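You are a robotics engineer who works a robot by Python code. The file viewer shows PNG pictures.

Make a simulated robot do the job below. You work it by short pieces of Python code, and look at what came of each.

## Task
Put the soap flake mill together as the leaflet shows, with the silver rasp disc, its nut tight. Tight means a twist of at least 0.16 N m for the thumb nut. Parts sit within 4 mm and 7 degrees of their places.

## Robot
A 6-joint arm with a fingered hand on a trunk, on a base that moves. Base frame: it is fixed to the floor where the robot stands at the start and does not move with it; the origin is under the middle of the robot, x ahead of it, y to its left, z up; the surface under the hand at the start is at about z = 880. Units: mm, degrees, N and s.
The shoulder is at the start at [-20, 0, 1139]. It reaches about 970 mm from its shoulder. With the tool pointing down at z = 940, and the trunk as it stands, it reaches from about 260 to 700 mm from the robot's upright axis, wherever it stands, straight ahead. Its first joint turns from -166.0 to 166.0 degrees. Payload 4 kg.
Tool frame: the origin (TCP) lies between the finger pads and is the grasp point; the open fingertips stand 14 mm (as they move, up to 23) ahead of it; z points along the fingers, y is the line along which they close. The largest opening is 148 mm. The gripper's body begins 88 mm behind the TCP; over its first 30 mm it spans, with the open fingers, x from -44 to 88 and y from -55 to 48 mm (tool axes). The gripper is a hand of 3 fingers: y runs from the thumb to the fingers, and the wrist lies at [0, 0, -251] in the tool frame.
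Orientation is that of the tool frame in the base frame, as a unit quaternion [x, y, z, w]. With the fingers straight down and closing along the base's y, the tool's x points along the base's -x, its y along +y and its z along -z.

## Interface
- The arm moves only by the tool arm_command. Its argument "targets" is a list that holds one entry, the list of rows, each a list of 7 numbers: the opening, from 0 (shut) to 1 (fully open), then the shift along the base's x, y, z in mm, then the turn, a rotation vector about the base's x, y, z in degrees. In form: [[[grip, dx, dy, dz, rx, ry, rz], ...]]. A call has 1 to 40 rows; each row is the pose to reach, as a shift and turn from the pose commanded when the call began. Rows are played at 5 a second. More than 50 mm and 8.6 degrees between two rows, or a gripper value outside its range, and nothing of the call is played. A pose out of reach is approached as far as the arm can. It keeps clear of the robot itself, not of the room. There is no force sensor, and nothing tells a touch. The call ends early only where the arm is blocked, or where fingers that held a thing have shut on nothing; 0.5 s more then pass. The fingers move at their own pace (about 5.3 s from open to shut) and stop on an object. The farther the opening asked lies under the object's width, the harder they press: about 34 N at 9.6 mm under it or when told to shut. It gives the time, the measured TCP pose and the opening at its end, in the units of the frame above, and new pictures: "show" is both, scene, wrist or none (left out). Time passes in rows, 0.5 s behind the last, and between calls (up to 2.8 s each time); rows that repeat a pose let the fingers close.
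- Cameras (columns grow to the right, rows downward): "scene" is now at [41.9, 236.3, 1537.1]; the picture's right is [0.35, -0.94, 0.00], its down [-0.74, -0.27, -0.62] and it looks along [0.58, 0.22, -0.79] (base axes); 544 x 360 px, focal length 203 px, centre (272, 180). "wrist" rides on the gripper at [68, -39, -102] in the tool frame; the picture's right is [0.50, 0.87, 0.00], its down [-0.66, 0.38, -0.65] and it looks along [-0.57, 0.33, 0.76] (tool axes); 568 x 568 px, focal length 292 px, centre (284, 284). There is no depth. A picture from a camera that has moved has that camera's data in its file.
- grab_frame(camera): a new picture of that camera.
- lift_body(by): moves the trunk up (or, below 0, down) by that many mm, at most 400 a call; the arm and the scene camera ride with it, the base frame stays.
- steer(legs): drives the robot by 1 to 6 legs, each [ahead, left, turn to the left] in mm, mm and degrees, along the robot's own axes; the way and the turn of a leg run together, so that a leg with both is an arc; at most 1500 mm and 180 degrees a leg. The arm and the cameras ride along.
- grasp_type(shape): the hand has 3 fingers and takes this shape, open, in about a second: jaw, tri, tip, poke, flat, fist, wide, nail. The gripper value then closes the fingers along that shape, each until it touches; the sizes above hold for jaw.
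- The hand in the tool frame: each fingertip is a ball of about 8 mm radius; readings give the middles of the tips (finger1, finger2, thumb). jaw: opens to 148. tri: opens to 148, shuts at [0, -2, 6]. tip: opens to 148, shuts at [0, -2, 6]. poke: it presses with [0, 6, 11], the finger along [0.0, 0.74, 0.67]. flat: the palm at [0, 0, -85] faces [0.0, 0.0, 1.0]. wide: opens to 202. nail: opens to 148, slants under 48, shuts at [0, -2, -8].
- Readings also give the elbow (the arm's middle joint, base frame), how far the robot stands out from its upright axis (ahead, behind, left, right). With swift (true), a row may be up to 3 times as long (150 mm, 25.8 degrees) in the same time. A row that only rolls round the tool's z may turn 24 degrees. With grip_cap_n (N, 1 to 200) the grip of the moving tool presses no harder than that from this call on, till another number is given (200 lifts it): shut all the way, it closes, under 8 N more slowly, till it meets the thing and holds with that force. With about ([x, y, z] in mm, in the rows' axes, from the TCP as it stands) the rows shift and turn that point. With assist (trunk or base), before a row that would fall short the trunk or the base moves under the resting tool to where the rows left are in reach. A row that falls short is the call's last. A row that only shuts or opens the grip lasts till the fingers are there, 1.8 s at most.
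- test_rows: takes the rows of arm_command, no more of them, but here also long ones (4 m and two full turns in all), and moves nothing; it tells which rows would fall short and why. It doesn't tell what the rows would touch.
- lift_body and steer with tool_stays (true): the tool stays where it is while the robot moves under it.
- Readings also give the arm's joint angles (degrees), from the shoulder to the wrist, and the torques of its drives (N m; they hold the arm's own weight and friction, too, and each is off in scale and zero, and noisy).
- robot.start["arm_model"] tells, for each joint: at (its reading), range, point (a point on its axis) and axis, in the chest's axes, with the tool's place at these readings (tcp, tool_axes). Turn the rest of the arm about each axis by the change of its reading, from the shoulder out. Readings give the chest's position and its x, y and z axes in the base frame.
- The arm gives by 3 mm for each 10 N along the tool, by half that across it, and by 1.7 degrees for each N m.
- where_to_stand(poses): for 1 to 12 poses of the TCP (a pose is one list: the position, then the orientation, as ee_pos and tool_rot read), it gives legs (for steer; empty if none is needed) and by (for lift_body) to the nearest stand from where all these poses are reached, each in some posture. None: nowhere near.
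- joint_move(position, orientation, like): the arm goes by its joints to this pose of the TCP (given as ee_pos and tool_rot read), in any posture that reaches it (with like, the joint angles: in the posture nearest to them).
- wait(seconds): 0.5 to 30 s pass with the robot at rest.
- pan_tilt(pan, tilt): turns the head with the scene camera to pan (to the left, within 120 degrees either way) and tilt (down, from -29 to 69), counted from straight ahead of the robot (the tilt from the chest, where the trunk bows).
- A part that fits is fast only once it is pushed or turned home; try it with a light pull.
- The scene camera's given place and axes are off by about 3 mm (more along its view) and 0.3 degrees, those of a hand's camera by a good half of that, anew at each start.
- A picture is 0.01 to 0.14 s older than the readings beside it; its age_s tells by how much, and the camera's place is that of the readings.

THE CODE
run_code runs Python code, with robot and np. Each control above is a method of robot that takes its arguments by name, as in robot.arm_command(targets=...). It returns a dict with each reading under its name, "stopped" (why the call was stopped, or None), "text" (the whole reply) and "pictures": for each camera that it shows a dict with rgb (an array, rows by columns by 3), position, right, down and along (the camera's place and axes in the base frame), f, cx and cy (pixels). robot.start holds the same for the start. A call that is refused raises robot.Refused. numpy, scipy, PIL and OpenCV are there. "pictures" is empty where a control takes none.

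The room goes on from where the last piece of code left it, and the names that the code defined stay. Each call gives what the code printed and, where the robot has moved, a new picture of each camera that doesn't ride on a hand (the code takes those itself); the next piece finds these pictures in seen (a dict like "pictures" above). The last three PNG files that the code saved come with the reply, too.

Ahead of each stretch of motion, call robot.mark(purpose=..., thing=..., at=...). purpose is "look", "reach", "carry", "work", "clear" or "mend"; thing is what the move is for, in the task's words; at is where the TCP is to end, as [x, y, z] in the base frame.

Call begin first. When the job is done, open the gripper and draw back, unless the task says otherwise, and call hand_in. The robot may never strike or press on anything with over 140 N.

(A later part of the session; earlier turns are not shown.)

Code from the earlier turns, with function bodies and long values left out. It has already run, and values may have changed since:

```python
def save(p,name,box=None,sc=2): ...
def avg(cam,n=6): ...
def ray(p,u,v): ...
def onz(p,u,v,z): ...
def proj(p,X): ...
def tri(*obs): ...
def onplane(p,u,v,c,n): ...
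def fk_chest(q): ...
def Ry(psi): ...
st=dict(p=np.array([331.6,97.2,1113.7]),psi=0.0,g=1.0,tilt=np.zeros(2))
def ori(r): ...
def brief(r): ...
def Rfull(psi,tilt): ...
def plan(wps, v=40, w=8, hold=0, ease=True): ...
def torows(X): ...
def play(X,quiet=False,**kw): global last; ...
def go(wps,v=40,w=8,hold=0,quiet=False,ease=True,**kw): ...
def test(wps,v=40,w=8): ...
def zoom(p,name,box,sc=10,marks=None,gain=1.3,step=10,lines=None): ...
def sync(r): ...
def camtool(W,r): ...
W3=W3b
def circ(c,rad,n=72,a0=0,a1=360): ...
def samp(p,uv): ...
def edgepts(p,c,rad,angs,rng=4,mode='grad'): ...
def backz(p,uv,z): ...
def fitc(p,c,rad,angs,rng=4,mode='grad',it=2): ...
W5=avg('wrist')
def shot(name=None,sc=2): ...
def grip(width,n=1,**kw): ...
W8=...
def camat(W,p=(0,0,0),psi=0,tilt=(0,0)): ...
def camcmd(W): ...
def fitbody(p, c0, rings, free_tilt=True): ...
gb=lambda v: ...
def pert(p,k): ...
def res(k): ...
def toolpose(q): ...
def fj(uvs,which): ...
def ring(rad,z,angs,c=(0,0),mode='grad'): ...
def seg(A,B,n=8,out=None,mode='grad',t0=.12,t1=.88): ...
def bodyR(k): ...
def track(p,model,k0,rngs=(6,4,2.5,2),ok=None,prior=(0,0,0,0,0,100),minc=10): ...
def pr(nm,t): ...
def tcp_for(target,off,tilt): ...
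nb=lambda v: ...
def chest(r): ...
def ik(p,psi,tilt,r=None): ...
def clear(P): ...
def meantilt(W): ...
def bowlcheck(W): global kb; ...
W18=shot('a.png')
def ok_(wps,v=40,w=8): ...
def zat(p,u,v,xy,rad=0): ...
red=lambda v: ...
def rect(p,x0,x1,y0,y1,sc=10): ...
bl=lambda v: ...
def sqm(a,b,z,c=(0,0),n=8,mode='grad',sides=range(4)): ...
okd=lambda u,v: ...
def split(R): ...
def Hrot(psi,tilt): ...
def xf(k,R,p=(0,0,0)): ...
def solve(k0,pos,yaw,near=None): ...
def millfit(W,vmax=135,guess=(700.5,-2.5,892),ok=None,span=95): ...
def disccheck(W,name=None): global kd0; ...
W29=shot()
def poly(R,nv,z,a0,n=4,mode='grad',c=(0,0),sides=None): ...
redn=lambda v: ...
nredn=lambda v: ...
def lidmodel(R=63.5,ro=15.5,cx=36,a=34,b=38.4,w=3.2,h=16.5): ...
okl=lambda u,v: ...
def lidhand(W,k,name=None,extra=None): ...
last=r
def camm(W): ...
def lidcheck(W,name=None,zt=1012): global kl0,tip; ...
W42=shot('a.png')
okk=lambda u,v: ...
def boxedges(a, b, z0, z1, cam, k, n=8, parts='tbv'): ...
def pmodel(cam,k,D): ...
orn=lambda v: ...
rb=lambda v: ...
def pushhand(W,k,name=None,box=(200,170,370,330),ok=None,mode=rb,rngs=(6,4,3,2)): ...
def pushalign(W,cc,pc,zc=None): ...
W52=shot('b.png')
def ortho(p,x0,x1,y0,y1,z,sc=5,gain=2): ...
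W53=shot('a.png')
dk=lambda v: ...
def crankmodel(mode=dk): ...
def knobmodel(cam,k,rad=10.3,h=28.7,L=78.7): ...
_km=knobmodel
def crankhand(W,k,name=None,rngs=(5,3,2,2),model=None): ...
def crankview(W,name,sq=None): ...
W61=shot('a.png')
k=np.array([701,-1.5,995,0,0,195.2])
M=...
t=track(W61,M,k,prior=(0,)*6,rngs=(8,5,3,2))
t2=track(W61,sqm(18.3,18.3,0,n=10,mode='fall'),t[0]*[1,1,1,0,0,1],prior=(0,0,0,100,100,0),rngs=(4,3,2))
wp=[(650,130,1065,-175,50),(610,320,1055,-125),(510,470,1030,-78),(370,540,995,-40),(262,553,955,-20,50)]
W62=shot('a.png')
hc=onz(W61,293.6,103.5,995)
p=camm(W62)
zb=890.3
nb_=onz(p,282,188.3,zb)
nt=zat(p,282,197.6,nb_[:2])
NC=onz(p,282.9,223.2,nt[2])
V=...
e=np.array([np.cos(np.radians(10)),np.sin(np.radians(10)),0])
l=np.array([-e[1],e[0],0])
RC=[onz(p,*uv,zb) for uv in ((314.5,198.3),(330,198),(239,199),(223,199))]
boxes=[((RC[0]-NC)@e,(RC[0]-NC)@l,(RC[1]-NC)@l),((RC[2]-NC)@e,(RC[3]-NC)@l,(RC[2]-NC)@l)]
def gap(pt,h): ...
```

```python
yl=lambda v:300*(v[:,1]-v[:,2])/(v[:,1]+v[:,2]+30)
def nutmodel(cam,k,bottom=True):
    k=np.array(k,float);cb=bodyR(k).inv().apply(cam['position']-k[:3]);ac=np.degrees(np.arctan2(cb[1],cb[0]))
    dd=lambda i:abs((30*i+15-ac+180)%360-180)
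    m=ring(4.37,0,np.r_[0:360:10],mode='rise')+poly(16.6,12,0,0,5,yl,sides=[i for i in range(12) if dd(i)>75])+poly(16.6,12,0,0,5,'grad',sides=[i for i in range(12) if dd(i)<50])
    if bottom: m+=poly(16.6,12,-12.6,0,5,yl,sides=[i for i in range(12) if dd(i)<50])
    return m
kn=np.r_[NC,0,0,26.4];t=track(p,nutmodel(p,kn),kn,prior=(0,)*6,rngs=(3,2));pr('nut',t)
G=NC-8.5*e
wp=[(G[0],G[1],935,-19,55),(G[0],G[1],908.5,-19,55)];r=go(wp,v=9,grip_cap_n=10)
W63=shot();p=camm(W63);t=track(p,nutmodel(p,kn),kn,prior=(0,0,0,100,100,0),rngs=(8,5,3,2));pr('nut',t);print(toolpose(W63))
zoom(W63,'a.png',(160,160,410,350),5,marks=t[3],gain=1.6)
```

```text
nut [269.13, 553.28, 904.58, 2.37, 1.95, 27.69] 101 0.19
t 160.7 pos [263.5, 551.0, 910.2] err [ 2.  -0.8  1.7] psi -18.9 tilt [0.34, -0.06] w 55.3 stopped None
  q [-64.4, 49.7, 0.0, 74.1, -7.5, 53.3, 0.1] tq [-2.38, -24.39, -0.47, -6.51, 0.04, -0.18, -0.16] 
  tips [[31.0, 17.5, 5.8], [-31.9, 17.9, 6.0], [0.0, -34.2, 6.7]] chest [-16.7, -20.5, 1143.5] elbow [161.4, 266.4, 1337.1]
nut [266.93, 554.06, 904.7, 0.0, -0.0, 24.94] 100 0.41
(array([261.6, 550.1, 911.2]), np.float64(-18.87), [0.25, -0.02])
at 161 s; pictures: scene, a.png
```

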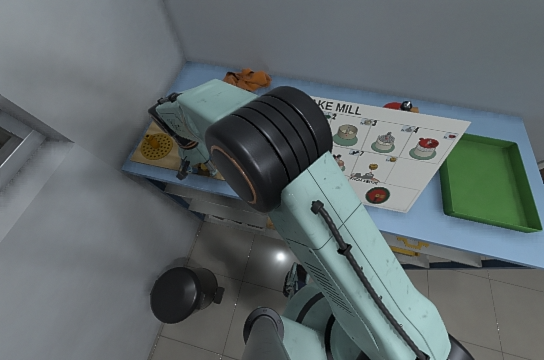

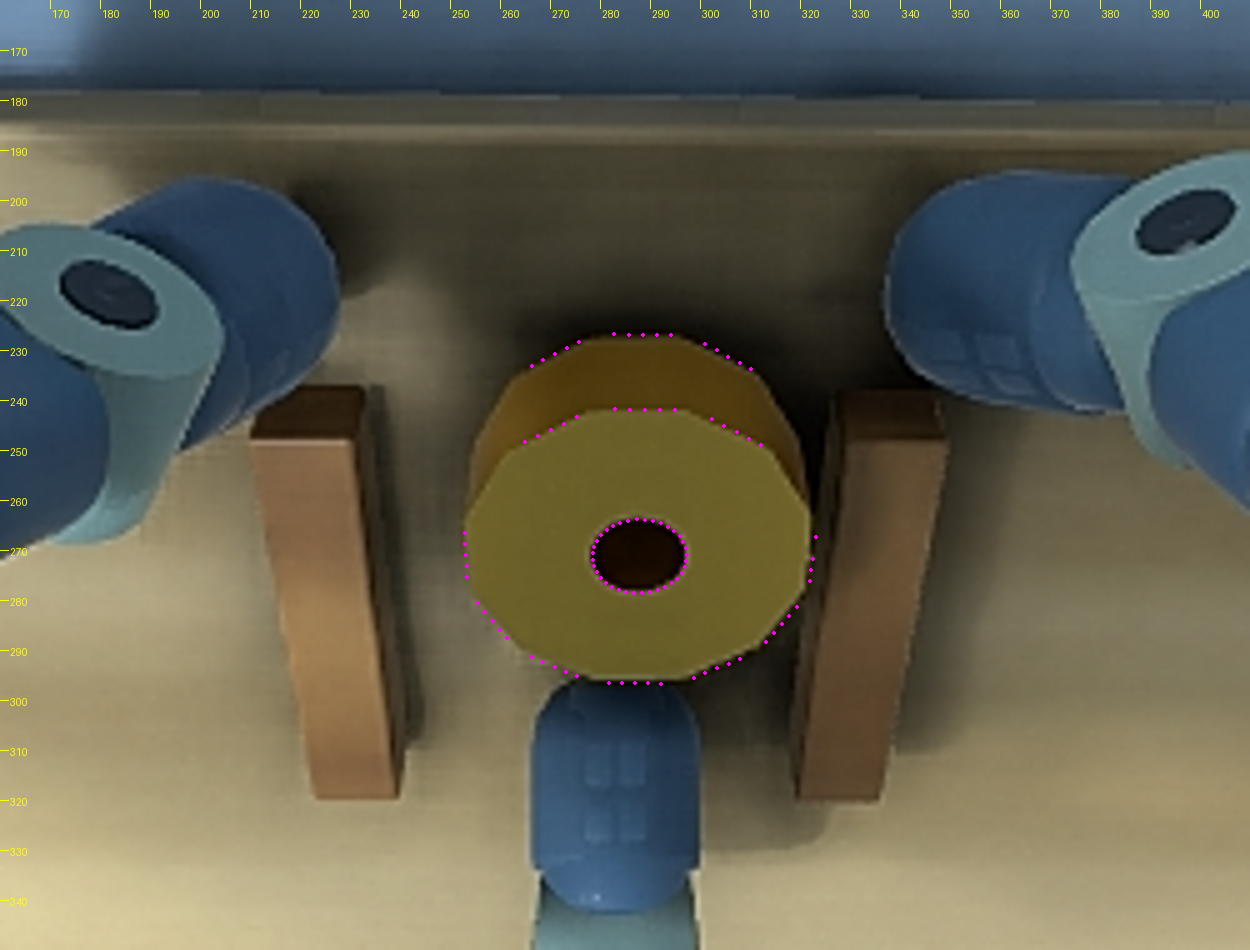

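```python
G=st['p']-2*e+1.2*l
r=go([(G[0],G[1],905.2,-19,55)],v=4,ease=False,quiet=True)
r=grip(36,1)
W64=shot();p=camm(W64);zoom(W64,'a.png',(160,160,410,350),5,gain=1.6);print(toolpose(W64))
```

```text
t 162.6 pos [258.9, 551.9, 906.9] err [-0.4 -0.7  1.7] psi -18.9 tilt [0.34, -0.06] w 35.8 stopped None
  q [-64.6, 50.0, 0.0, 74.2, -7.6, 52.9, 0.4] tq [-2.84, -24.84, -0.46, -6.78, 0.14, 0.06, -0.19] 
  tips [[19.4, 10.6, 3.9], [-19.8, 11.5, 4.2], [0.0, -21.9, 4.4]] chest [-16.6, -20.5, 1143.5] elbow [158.9, 272.2, 1331.5]
(array([259.8, 552.9, 906.4]), np.float64(-18.85), [0.29, -0.03])
at 163 s; pictures: scene, a.png
```

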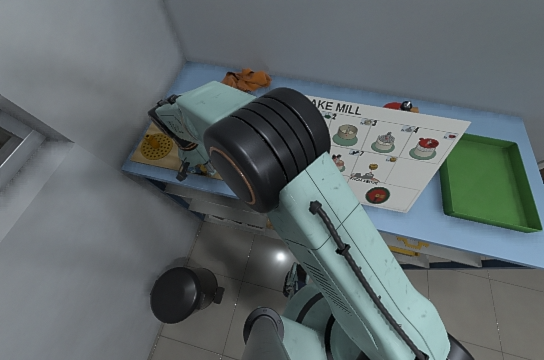

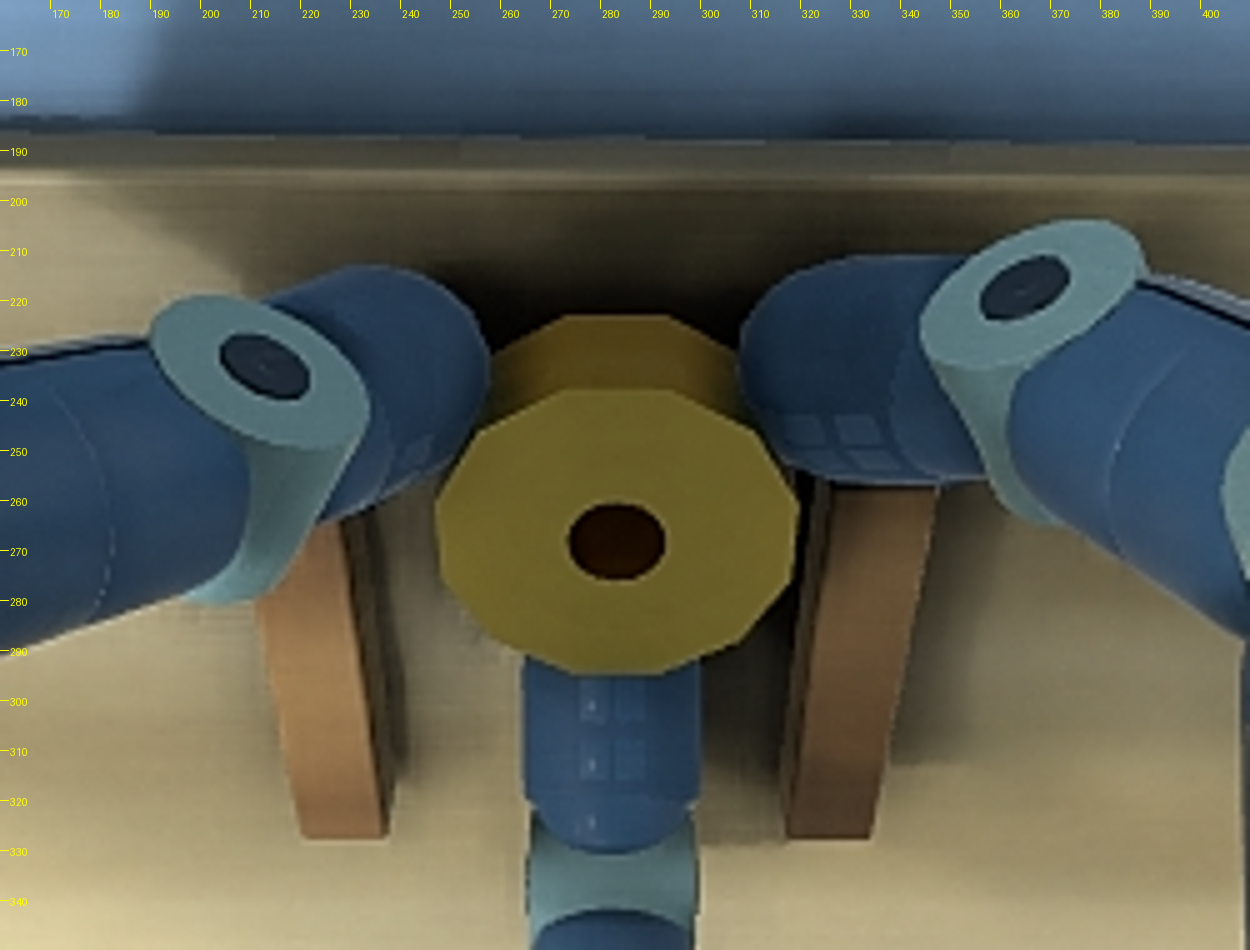

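```python
def nutmodel(cam,k,bottom=True,R=16.45,TH=12.6):
    k=np.array(k,float);cb=bodyR(k).inv().apply(cam['position']-k[:3]);ac=np.degrees(np.arctan2(cb[1],cb[0]))
    dd=lambda i:abs((30*i+15-ac+180)%360-180)
    m=ring(4.4,0,np.r_[0:360:10],mode='rise')+poly(R,12,0,0,5,lambda v:v[:,0]+v[:,1]-1.5*v[:,2],sides=[i for i in range(12) if dd(i)>75])+poly(R,12,0,0,5,'grad',sides=[i for i in range(12) if dd(i)<50])
    if bottom: m+=poly(R,12,-TH,0,5,lambda v:v[:,0]+v[:,1]-1.5*v[:,2],sides=[i for i in range(12) if dd(i)<40])
    return m
def nuthand(W,k,name=None,prior=(0,)*6,rngs=(6,4,2.5,2),bottom=True):
    p=camat(W);t=track(p,nutmodel(p,k,bottom),k,prior=prior,rngs=rngs,minc=6);pr('nut in hand',t)
    if name: zoom(W,name,(210,170,360,320),8,marks=t[3],gain=1.5)
    return t[0]
for Wx in (W62,W63,W64):
    k=np.r_[onz(Wx,*{id(W62):(282.9,223.2),id(W63):(287.8,271),id(W64):(283.3,268.3)}[id(Wx)],905),0,0,26];t=track(Wx,nutmodel(Wx,k),k,prior=(0,0,0,100,100,0));pr('world',t)
kn0=nuthand(W64,[1,0.5,-2,0,0,45],'a.png');nuthand(W64,[1,0.5,-2,0,0,45],prior=(0,0,0,100,100,0))
```

```text
world [268.02, 554.88, 903.73, 0.0, -0.0, 26.83] 93 0.1
world [267.67, 552.31, 906.49, 0.0, -0.0, 27.65] 98 0.11
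world [261.72, 552.39, 905.67, 0.0, -0.0, 26.08] 100 0.1
nut in hand [2.1, 0.15, -0.97, 0.24, -0.35, 44.9] 101 0.1
nut in hand [1.99, 0.09, -0.8, 0.0, -0.0, 44.99] 101 0.1
at 163 s; pictures: a.png
```

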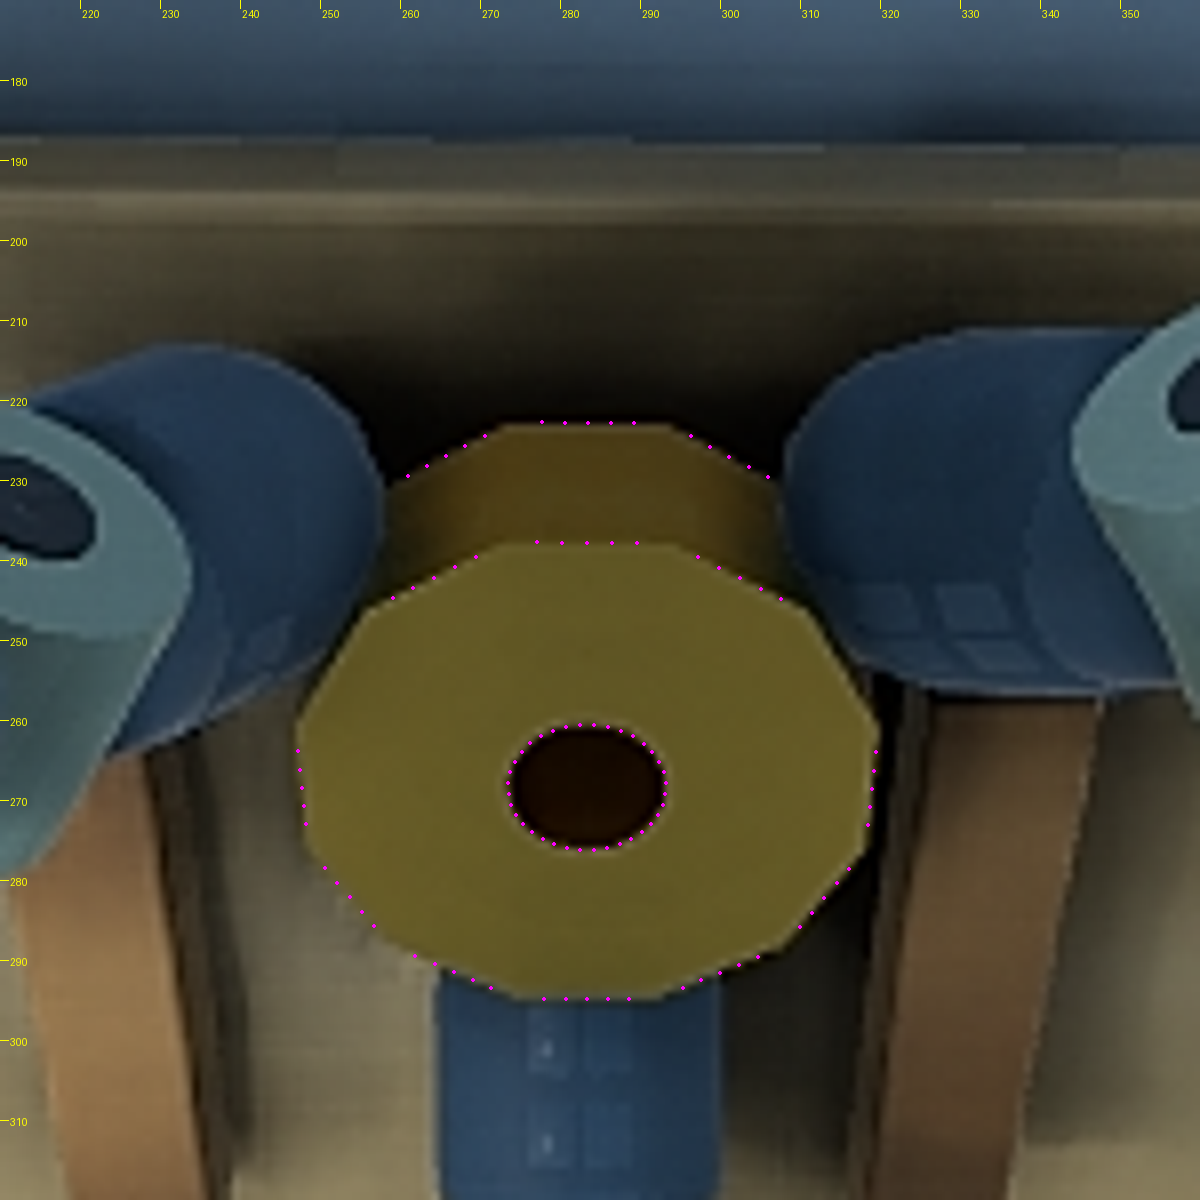

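```python
x=np.r_[st['p']+[0,0,-1.3],st['psi'],36/148,0,0];x2=x.copy();x2[4]=0
r=play(np.array([x,x,x2,x2]),grip_cap_n=10)
W65=shot();kn0=nuthand(W65,kn0)
assert 24<r['grip_width']<36
robot.mark(purpose='carry',thing='thumb nut',at=[701,-2,1026])
r=go([tuple(st['p']+[0,0,28])],v=8)
W66=shot();kn0=nuthand(W66,kn0,'a.png')
```

```text
t 164.2 pos [258.9, 552.0, 907.1] err [-0.4 -0.6  3.2] psi -18.9 tilt [0.32, -0.17] w 26.7 stopped None
  q [-64.6, 50.0, 0.0, 74.1, -7.6, 52.9, 0.4] tq [-2.36, -23.18, -0.49, -5.52, -0.04, -0.18, -0.12] 
  tips [[17.7, 10.7, 6.1], [-18.8, 9.6, 6.1], [0.7, -20.1, 6.4]] chest [-16.8, -20.7, 1143.5] elbow [158.9, 272.2, 1331.5]
nut in hand [1.59, 0.21, -1.19, -0.48, -0.04, 44.52] 101 0.1
t 165.3 pos [260.1, 553.2, 932.7] err [0.8 0.6 0.8] psi -18.9 tilt [0.32, -0.17] w 26.7 stopped None
  q [-64.8, 47.9, 0.0, 73.6, -7.4, 55.6, 0.2] tq [-3.12, -24.57, -0.44, -7.41, 0.1, -0.05, -0.12] 
  tips [[17.7, 10.7, 6.1], [-18.8, 9.6, 6.1], [0.7, -20.1, 6.4]] chest [-16.7, -20.5, 1143.5] elbow [159.5, 263.8, 1345.7]
nut in hand [1.66, 0.26, -1.31, -0.6, -0.13, 44.67] 93 0.11
at 165 s; pictures: scene, a.png
```

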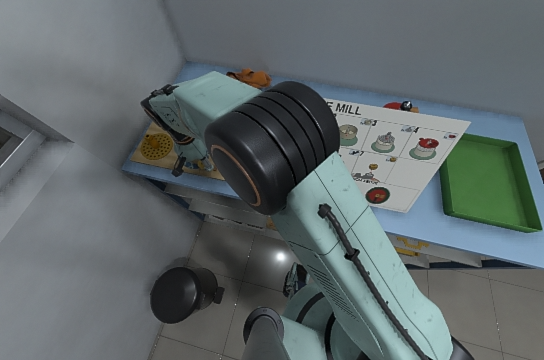

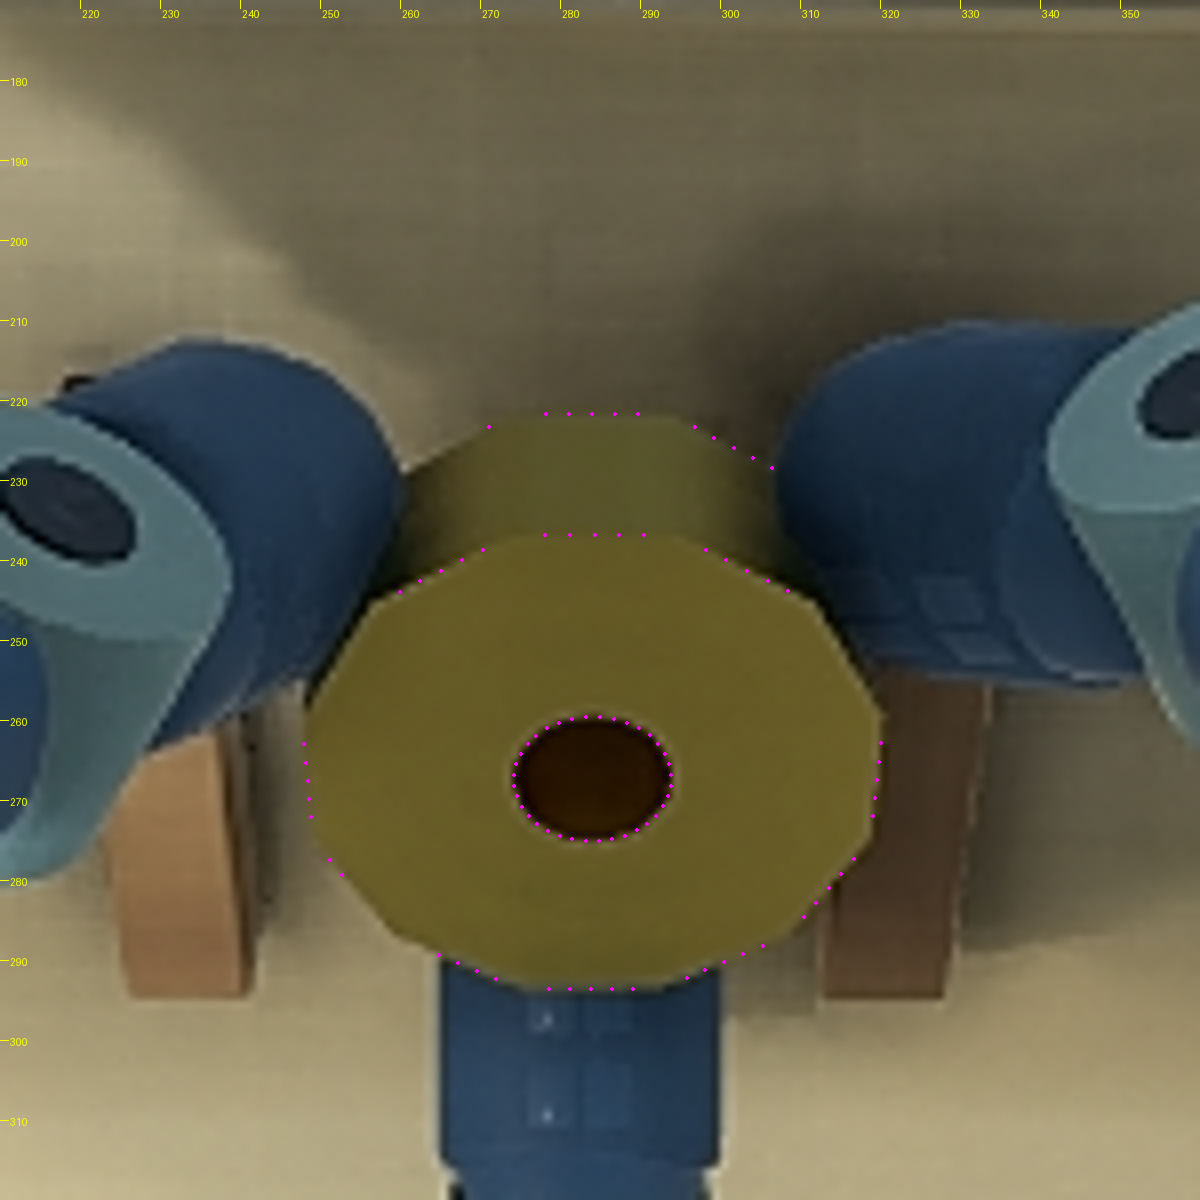

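```python
_nm=nutmodel
def nutmodel(cam,k,bottom=True): return [(a*16/16.45,b,c,d) for a,b,c,d in _nm(cam,k,bottom)]
kn0=nuthand(W66,[-0.2,-0.8,1.5,-0.6,-0.1,44.7])
wp=[(380,535,970,-2),(520,465,990,20),(615,310,1010,45),(680,120,1040,68),(699.8,-0.6,1036,78)]
ok_(wp,v=30);r=go(wp,v=30,hold=1)
W67=shot('b.png');kn0=nuthand(W67,kn0,'a.png');print(toolpose(W67))
```

```text
nut in hand [-0.23, -0.83, 1.51, -0.66, -0.16, 44.49] 93 0.1
t 171.1 pos [698.2, -0.2, 1036.5] err [-1.6  0.4  0.5] psi 77.8 tilt [-0.18, -0.14] w 26.6 stopped None
  q [1.0, 51.3, 0.0, 41.2, 0.0, 80.7, -166.3] tq [-0.78, -27.63, -0.37, -7.67, -0.05, -0.24, -0.08] 
  tips [[17.7, 10.7, 6.1], [-17.9, 11.9, 6.6], [0.7, -20.1, 6.4]] chest [-16.5, -20.6, 1143.5] elbow [351.4, -8.1, 1305.0]
nut in hand [1.3, -0.04, -0.85, -0.4, -1.94, 44.05] 100 0.23
(array([ 698.4,   -1.8, 1038. ]), np.float64(77.75), [-0.12, -0.06])
at 171 s; pictures: scene, b.png, a.png
```

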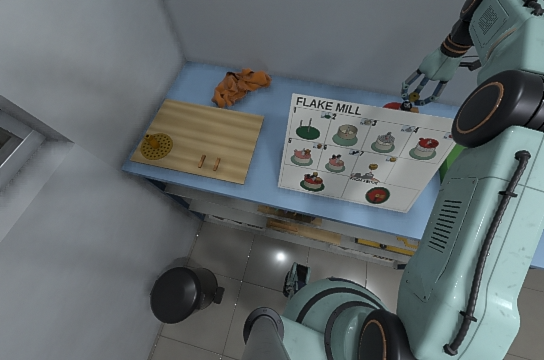

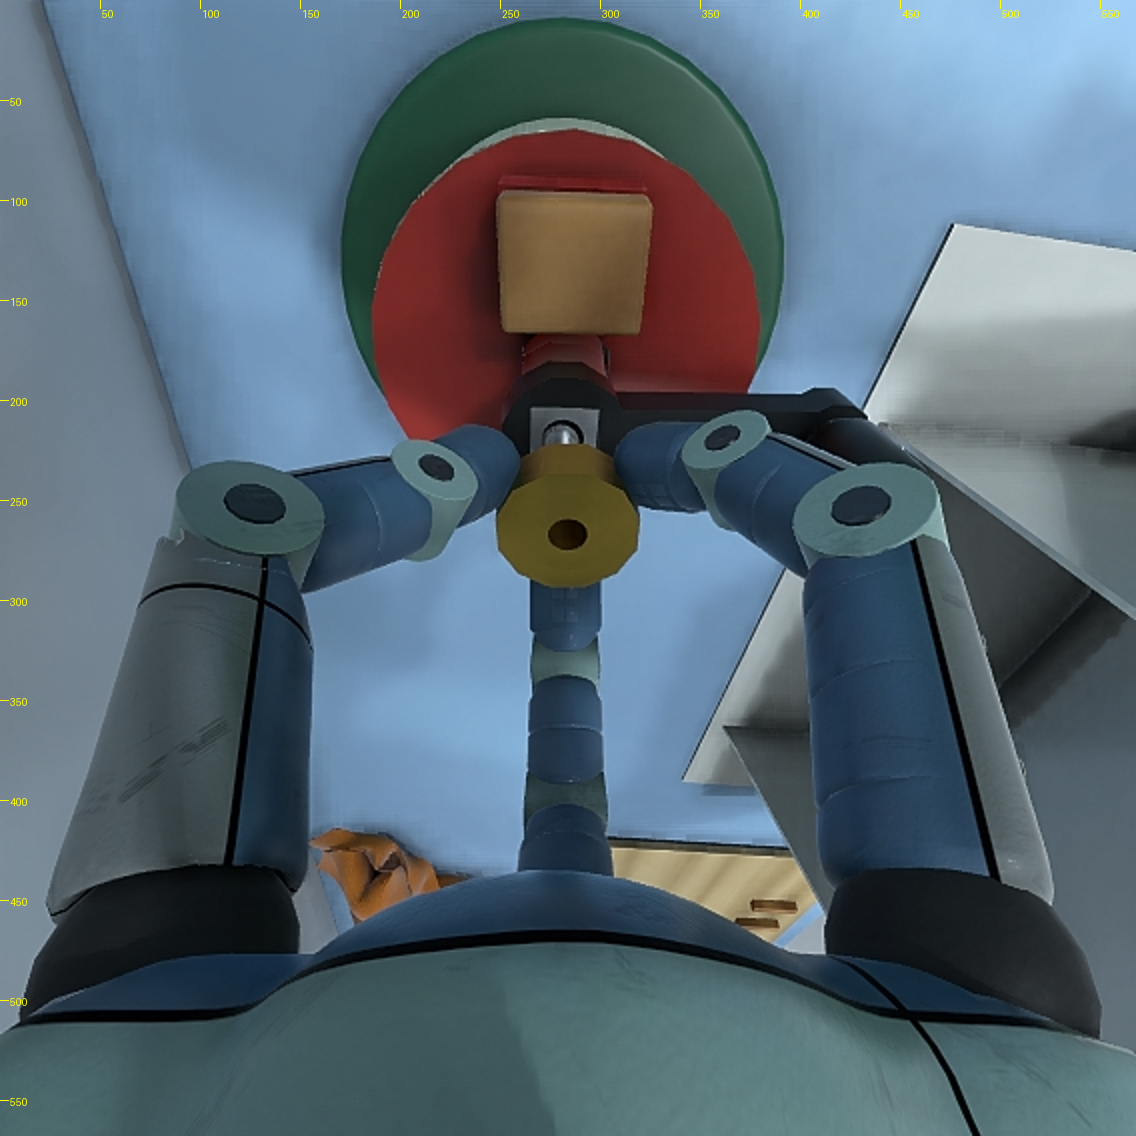

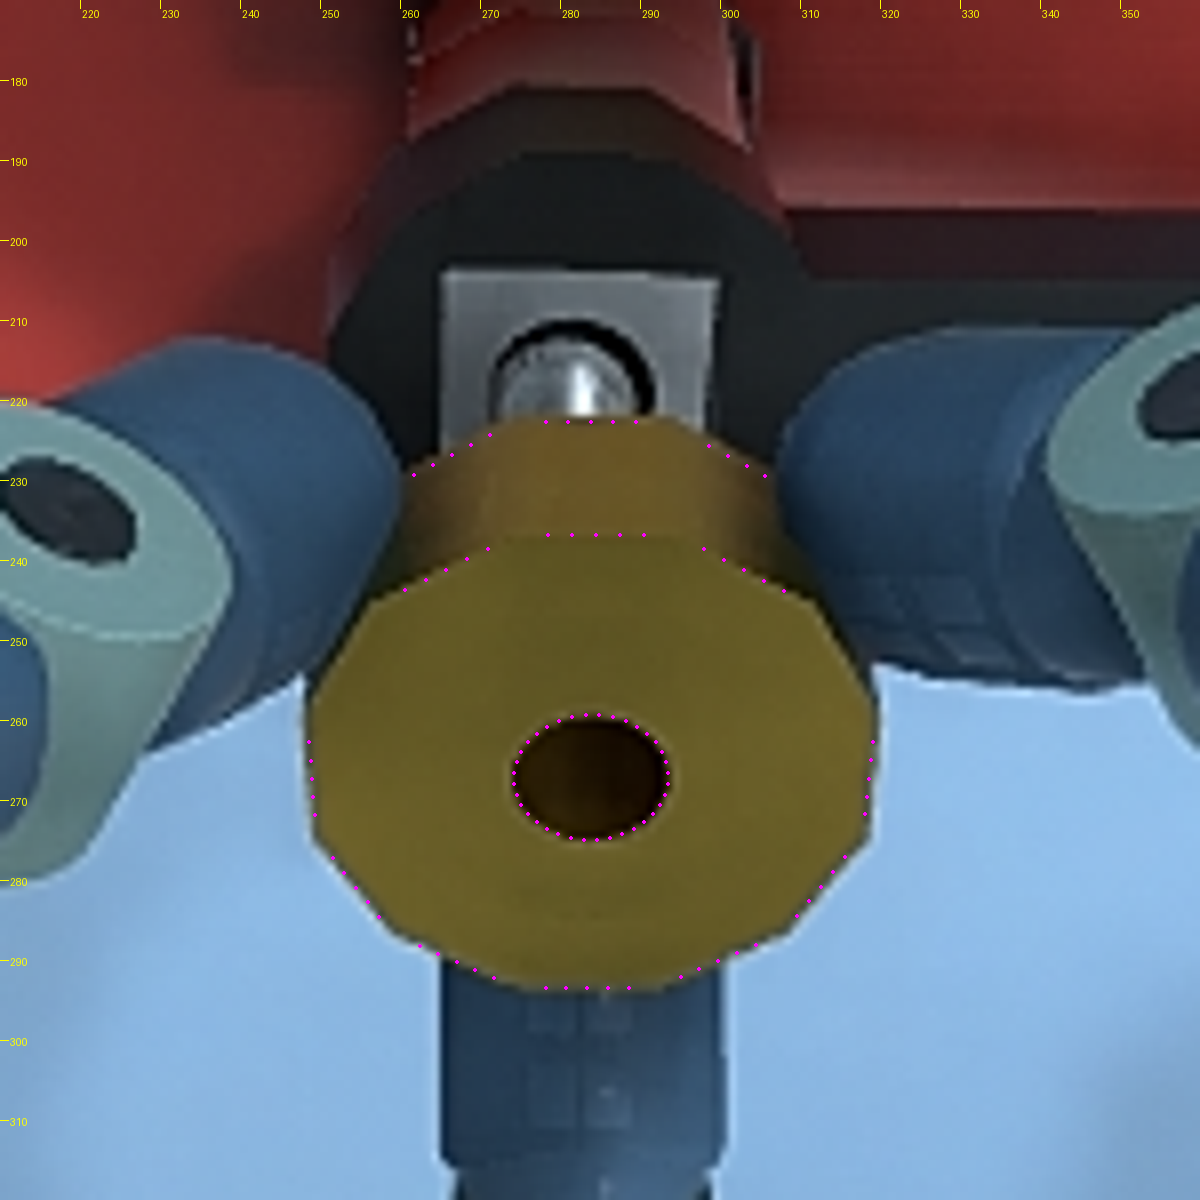

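```python
E0=np.array([-0.35,-1.05,0])
def spindle(W,guess=(701,-2,891),vmax=185):
    p,tb,tip=millfit(W,vmax=vmax,guess=guess,span=110);Ew=Hrot(float(W['cmd']['psi']),(0,0)).apply(E0)
    c=tb[0][:3]-Ew+[0,0,121.2];print('spindle (cmd frame)',c.round(2).tolist(),tb[1:3],'offset from TCP',(c-W['cmd']['p']).round(2).tolist());return c
c=spindle(W67);p=camm(W67);print(onz(p,280.6,220.3,c[2]-17.3)-Hrot(78,(0,0)).apply(E0))
for Wx in (W3,W18,W29,W42,W52,W61):
    g=np.array([700.8,-1.3,891.6])+np.array(Wx['cmd']['p'])-toolpose(Wx)[0];c_=spindle(Wx,g);print('   ',float(Wx['cmd']['psi']),c_-Wx['cmd']['p']+(toolpose(Wx)[0]+Wx['r']['ee_pos'])/2)
```

```text
spindle (cmd frame) [702.12, -0.87, 1012.76] (85, 0.11) offset from TCP [2.32, -0.27, -23.24]
[701.4   0.1 995.5]
spindle (cmd frame) [703.45, -3.35, 1014.76] (87, 0.1) offset from TCP [7.45, 1.65, -53.24]
    10.0 [ 701.4   -1.7 1013.9]
spindle (cmd frame) [700.05, -0.22, 1012.82] (85, 0.1) offset from TCP [2.05, 1.78, -29.18]
    10.0 [ 700.7   -2.  1013.8]
spindle (cmd frame) [699.95, -2.25, 1012.65] (85, 0.1) offset from TCP [1.95, -0.25, -29.35]
    19.0 [ 700.1   -2.4 1013.1]
spindle (cmd frame) [697.53, -0.94, 1009.92] (62, 0.11) offset from TCP [7.53, -45.94, -38.08]
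    -100.0 [ 699.8   -0.5 1011.6]
spindle (cmd frame) [699.01, 0.13, 1013.3] (55, 0.1) offset from TCP [-2.99, 25.13, -31.7]
    -105.0 [ 700.1   -1.3 1013.3]
spindle (cmd frame) [700.67, -0.35, 1013.12] (34, 0.09) offset from TCP [50.67, -0.35, -51.88]
    -205.0 [ 701.    -1.2 1013.6]
at 171 s; pictures: none, as the robot has not moved
```

```python
r=go([(701.7,-0.5,1030.5)],v=3,ease=False,hold=1)
W68=shot();c=spindle(W68);print(toolpose(W68));zoom(W68,'a.png',(210,170,360,320),8,gain=1.5)
```

```text
t 171.9 pos [702.3, -0.5, 1032.5] err [0.6 0.  2. ] psi 77.8 tilt [-0.25, -0.05] w 26.6 stopped None
  q [0.9, 52.6, 0.0, 39.4, -0.1, 81.2, -166.2] tq [0.04, -27.29, -0.47, -7.86, 0.04, -0.23, -0.17] 
  tips [[17.7, 10.7, 6.1], [-17.9, 11.9, 6.6], [0.7, -20.1, 6.4]] chest [-16.6, -20.4, 1143.5] elbow [352.4, -7.8, 1297.1]
spindle (cmd frame) [700.3, -1.55, 1011.92] (83, 0.1) offset from TCP [-1.4, -1.05, -18.58]
(array([ 703.3,   -1.4, 1031.7]), np.float64(77.79), [-0.28, -0.01])
at 172 s; pictures: scene, a.png
```

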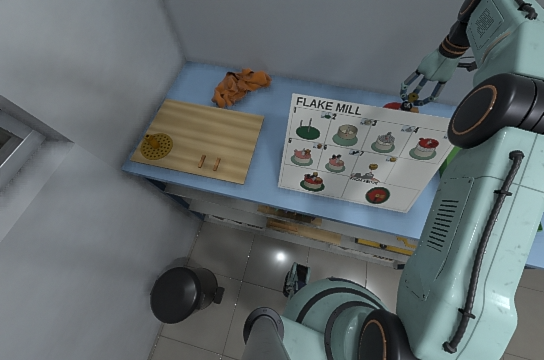

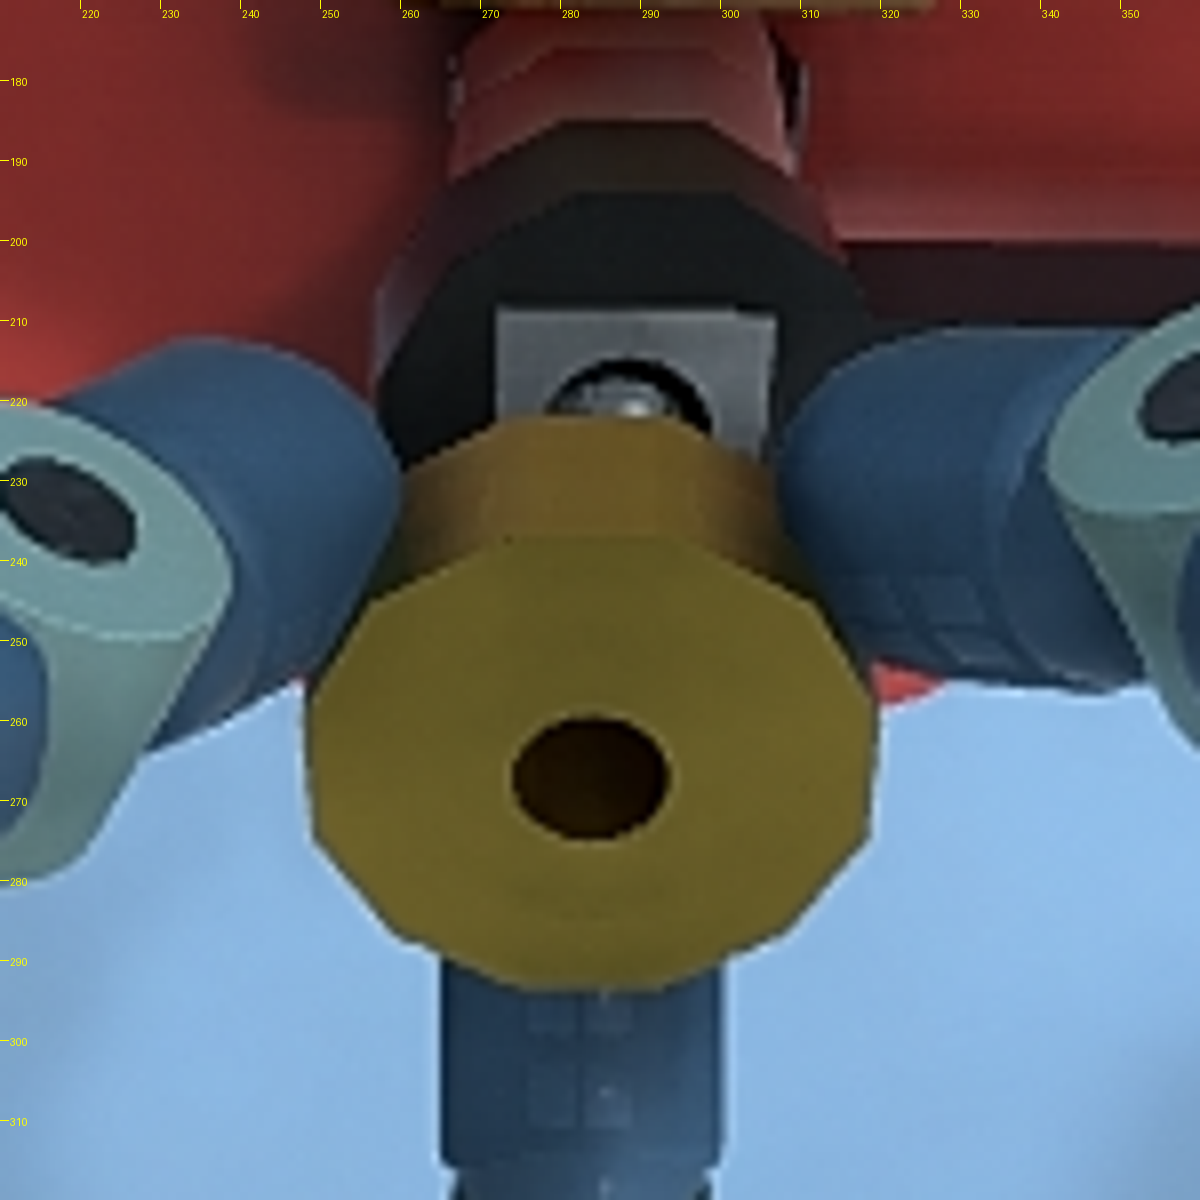

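```python
r=go([(700.3,-1.0,1028)],v=3,ease=False,hold=1)
W69=shot();c=spindle(W69);print(toolpose(W69));zoom(W69,'a.png',(210,170,360,320),8,gain=1.5)
```

```text
t 172.3 pos [699.7, -1.0, 1029.4] err [-0.6  0.   1.4] psi 77.8 tilt [-0.25, -0.05] w 26.6 stopped None
  q [1.0, 52.1, 0.0, 41.0, 0.0, 80.2, -166.3] tq [-0.31, -27.69, -0.46, -8.11, 0.06, -0.17, -0.15] 
  tips [[17.7, 10.7, 6.1], [-17.9, 11.9, 6.6], [0.7, -20.1, 6.4]] chest [-16.6, -20.5, 1143.5] elbow [350.9, -12.7, 1300.9]
spindle (cmd frame) [701.04, -0.98, 1012.44] (83, 0.12) offset from TCP [0.74, 0.02, -15.56]
(array([ 702.1,   -1.7, 1028.5]), np.float64(77.72), [-0.21, -0.04])
at 172 s; pictures: scene, a.png
```

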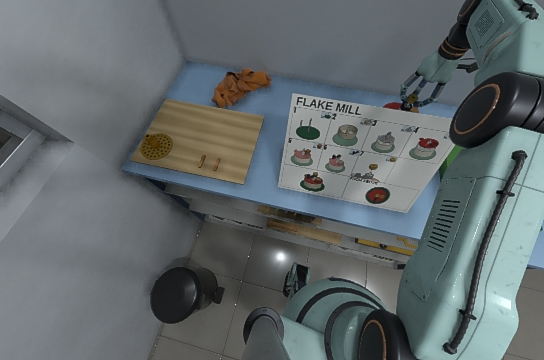

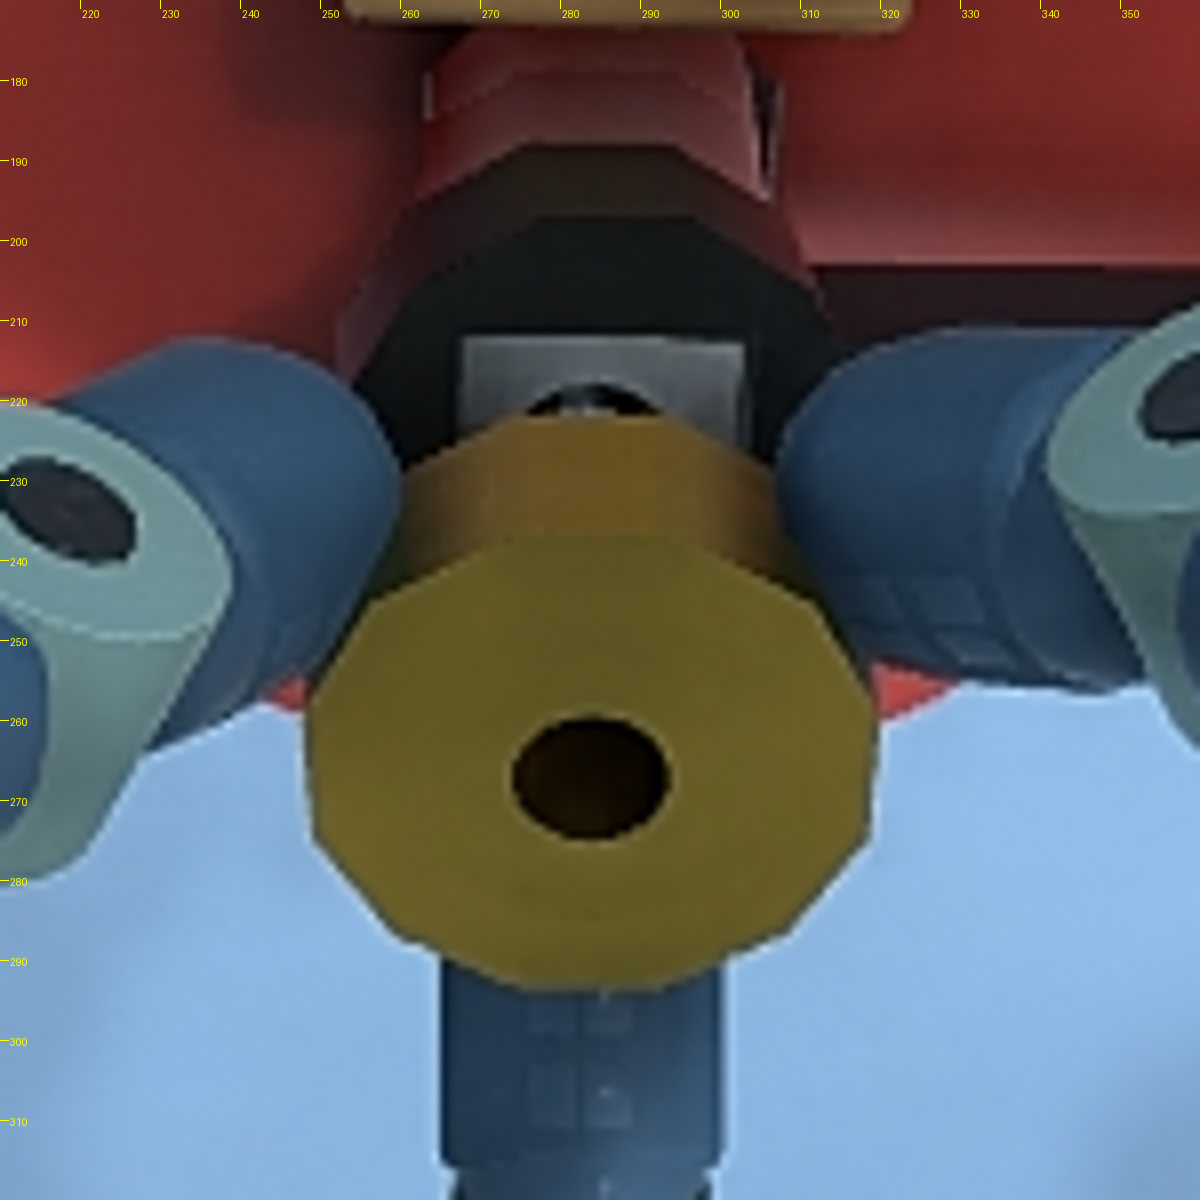

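```python
def nutstate(name=None):
    W=shot();c=spindle(W,guess=(701,-1,891),vmax=185);p=camat(W)
    t=track(p,ring(4.28,0,np.r_[0:360:10],mode='rise'),[-0.2,-0.8,1.5,0,0,0],prior=(0,0,100,100,100,100),rngs=(8,5,3,2));print('hole px',proj(p,t[0][:3]),t[1:3])
    if name: zoom(W,name,(210,170,360,320),8,gain=1.5)
    return W
r=go([(700.4,-1.0,1023)],v=1.7,ease=False)
W70=nutstate('a.png')
```

```text
t 173.2 pos [701.2, -1.6, 1023.5] err [ 0.8 -0.6  0.5] psi 77.8 tilt [-0.18, -0.14] w 26.6 stopped None
  q [1.0, 52.2, 0.0, 41.6, 0.0, 79.4, -166.3] tq [-0.38, -27.34, -0.45, -7.83, 0.04, -0.19, -0.1] 
  tips [[17.7, 10.7, 6.1], [-17.9, 11.9, 6.6], [0.7, -20.1, 6.4]] chest [-16.5, -20.5, 1143.5] elbow [353.6, -10.6, 1299.3]
spindle (cmd frame) [700.67, -0.88, 1012.28] (81, 0.11) offset from TCP [0.27, 0.12, -10.72]
hole px [283.9 267.5] (36, 0.11)
at 173 s; pictures: scene, a.png
```

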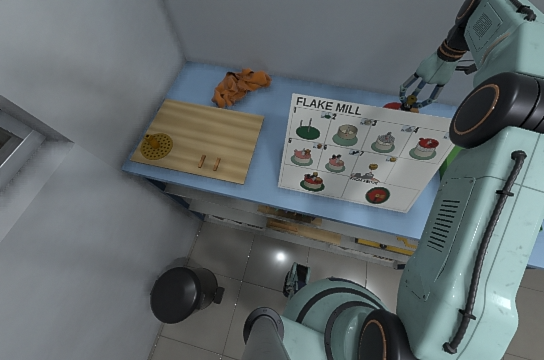

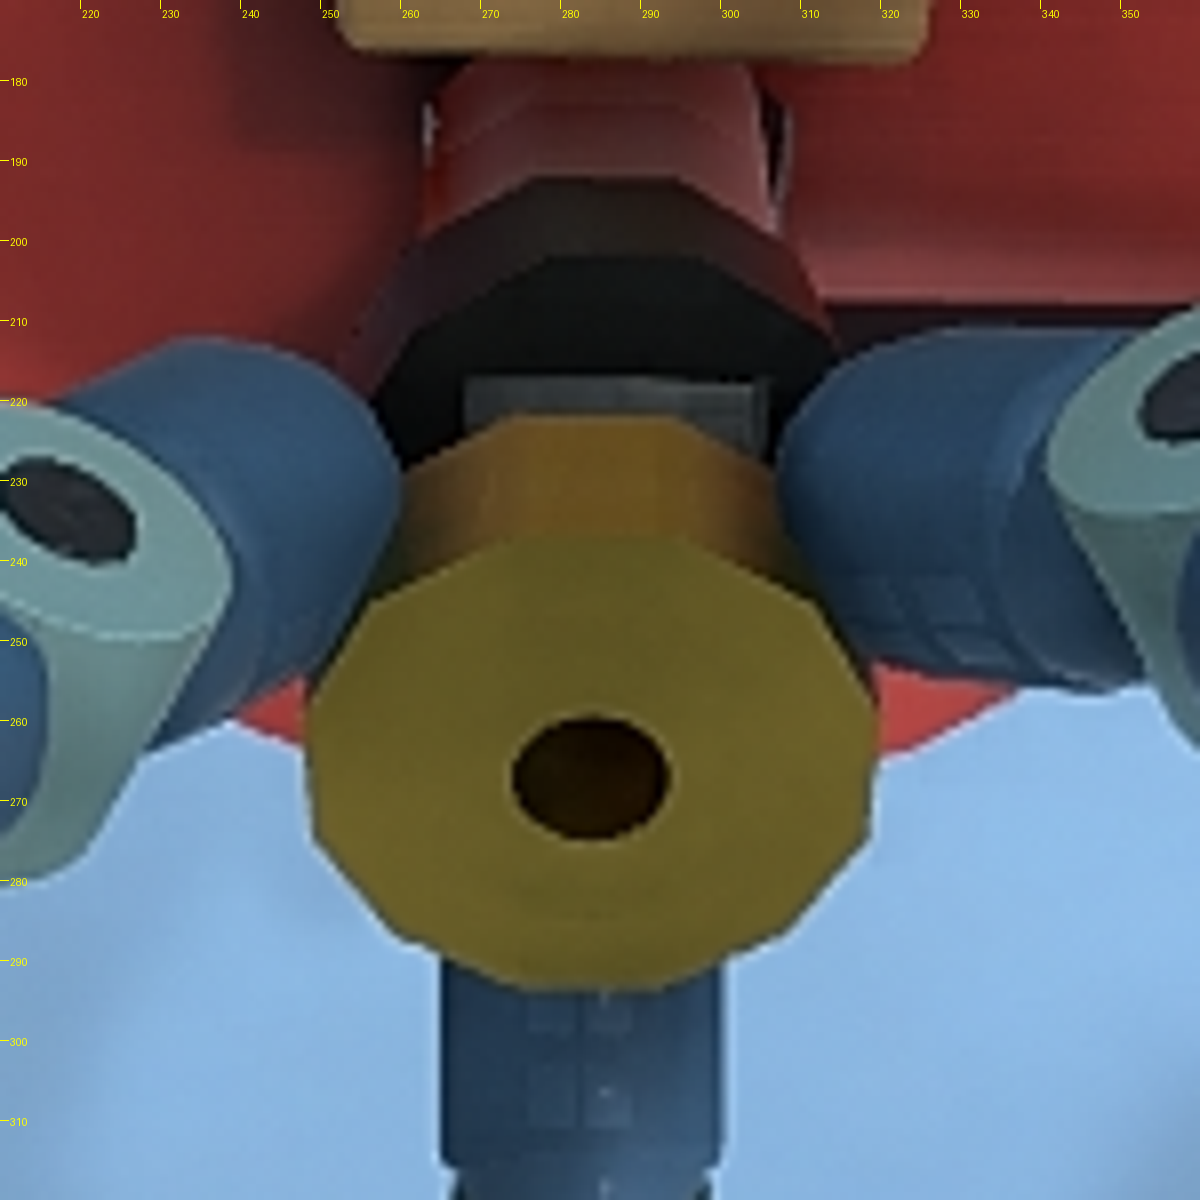

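```python
import inspect
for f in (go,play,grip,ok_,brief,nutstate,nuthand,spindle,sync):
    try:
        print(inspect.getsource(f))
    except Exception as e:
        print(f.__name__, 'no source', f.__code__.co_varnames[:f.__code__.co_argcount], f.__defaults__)
print(st)
print({k:v for k,v in last.items() if k not in('pictures',)})
nutstate('n0')
```

```text
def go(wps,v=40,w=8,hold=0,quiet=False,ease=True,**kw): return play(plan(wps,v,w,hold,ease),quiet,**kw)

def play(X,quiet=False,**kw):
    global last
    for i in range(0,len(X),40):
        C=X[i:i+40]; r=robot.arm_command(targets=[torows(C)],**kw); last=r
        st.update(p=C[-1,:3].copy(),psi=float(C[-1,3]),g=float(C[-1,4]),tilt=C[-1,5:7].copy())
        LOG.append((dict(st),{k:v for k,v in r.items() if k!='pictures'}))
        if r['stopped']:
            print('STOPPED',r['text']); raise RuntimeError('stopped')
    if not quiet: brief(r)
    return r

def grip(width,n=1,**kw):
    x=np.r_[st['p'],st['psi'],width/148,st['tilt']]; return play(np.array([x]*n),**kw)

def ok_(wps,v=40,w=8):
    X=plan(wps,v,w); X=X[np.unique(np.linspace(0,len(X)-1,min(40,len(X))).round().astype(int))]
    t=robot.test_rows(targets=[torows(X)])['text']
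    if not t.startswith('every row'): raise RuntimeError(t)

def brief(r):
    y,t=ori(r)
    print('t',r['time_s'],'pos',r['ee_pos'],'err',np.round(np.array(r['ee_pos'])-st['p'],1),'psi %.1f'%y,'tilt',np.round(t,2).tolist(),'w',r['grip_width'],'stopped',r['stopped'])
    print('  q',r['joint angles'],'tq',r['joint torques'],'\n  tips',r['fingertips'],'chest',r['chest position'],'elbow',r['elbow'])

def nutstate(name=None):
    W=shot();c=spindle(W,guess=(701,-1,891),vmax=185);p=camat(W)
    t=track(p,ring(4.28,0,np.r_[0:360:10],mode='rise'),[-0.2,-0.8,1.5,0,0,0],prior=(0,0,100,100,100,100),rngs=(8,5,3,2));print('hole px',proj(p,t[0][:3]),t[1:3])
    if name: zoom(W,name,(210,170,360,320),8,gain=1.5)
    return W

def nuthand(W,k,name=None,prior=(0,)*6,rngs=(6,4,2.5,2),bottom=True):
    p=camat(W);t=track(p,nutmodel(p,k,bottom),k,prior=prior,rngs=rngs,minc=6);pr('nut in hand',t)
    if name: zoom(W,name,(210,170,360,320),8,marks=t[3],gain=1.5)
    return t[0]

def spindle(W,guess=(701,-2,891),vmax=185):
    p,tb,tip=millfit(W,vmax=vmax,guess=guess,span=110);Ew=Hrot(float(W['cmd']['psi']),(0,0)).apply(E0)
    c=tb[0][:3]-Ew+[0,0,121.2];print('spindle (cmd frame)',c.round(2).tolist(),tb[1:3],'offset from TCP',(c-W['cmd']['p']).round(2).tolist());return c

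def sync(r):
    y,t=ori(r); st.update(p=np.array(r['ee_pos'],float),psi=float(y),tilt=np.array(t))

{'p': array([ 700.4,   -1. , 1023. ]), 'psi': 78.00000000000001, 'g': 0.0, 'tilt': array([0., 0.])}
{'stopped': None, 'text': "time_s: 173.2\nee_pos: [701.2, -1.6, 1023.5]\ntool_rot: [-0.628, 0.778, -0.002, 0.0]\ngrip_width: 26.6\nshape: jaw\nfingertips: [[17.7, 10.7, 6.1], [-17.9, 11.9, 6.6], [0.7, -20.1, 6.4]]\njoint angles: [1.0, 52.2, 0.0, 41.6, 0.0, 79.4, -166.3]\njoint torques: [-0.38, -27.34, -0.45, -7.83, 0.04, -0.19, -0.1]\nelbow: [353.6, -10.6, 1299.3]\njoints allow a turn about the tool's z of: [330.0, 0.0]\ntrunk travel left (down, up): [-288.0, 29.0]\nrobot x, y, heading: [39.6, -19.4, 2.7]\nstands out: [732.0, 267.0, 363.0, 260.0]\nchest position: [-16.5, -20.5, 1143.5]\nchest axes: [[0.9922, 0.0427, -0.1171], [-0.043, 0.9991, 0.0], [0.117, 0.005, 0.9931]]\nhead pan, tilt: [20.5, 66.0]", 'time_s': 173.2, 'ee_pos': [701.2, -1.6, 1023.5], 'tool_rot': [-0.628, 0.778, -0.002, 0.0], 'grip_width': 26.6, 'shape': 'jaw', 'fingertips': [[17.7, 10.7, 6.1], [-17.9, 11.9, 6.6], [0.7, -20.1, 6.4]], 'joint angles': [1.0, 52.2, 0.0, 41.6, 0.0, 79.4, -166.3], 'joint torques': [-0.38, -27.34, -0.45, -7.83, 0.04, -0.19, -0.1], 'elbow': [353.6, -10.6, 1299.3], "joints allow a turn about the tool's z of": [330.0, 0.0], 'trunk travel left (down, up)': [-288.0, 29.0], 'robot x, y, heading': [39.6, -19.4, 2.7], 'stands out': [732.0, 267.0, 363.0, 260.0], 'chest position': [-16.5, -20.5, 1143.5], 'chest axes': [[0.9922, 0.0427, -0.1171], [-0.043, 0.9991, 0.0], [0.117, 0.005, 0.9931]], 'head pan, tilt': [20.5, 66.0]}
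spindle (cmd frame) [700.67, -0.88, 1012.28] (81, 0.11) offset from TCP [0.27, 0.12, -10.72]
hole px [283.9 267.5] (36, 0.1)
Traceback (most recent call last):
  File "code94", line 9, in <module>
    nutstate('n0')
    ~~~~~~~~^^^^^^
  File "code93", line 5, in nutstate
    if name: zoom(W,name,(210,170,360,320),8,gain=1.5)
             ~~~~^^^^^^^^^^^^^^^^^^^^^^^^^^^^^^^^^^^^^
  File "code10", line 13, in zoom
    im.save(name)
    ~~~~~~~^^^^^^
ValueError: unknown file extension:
at 173 s; pictures: none, as the robot has not moved
```

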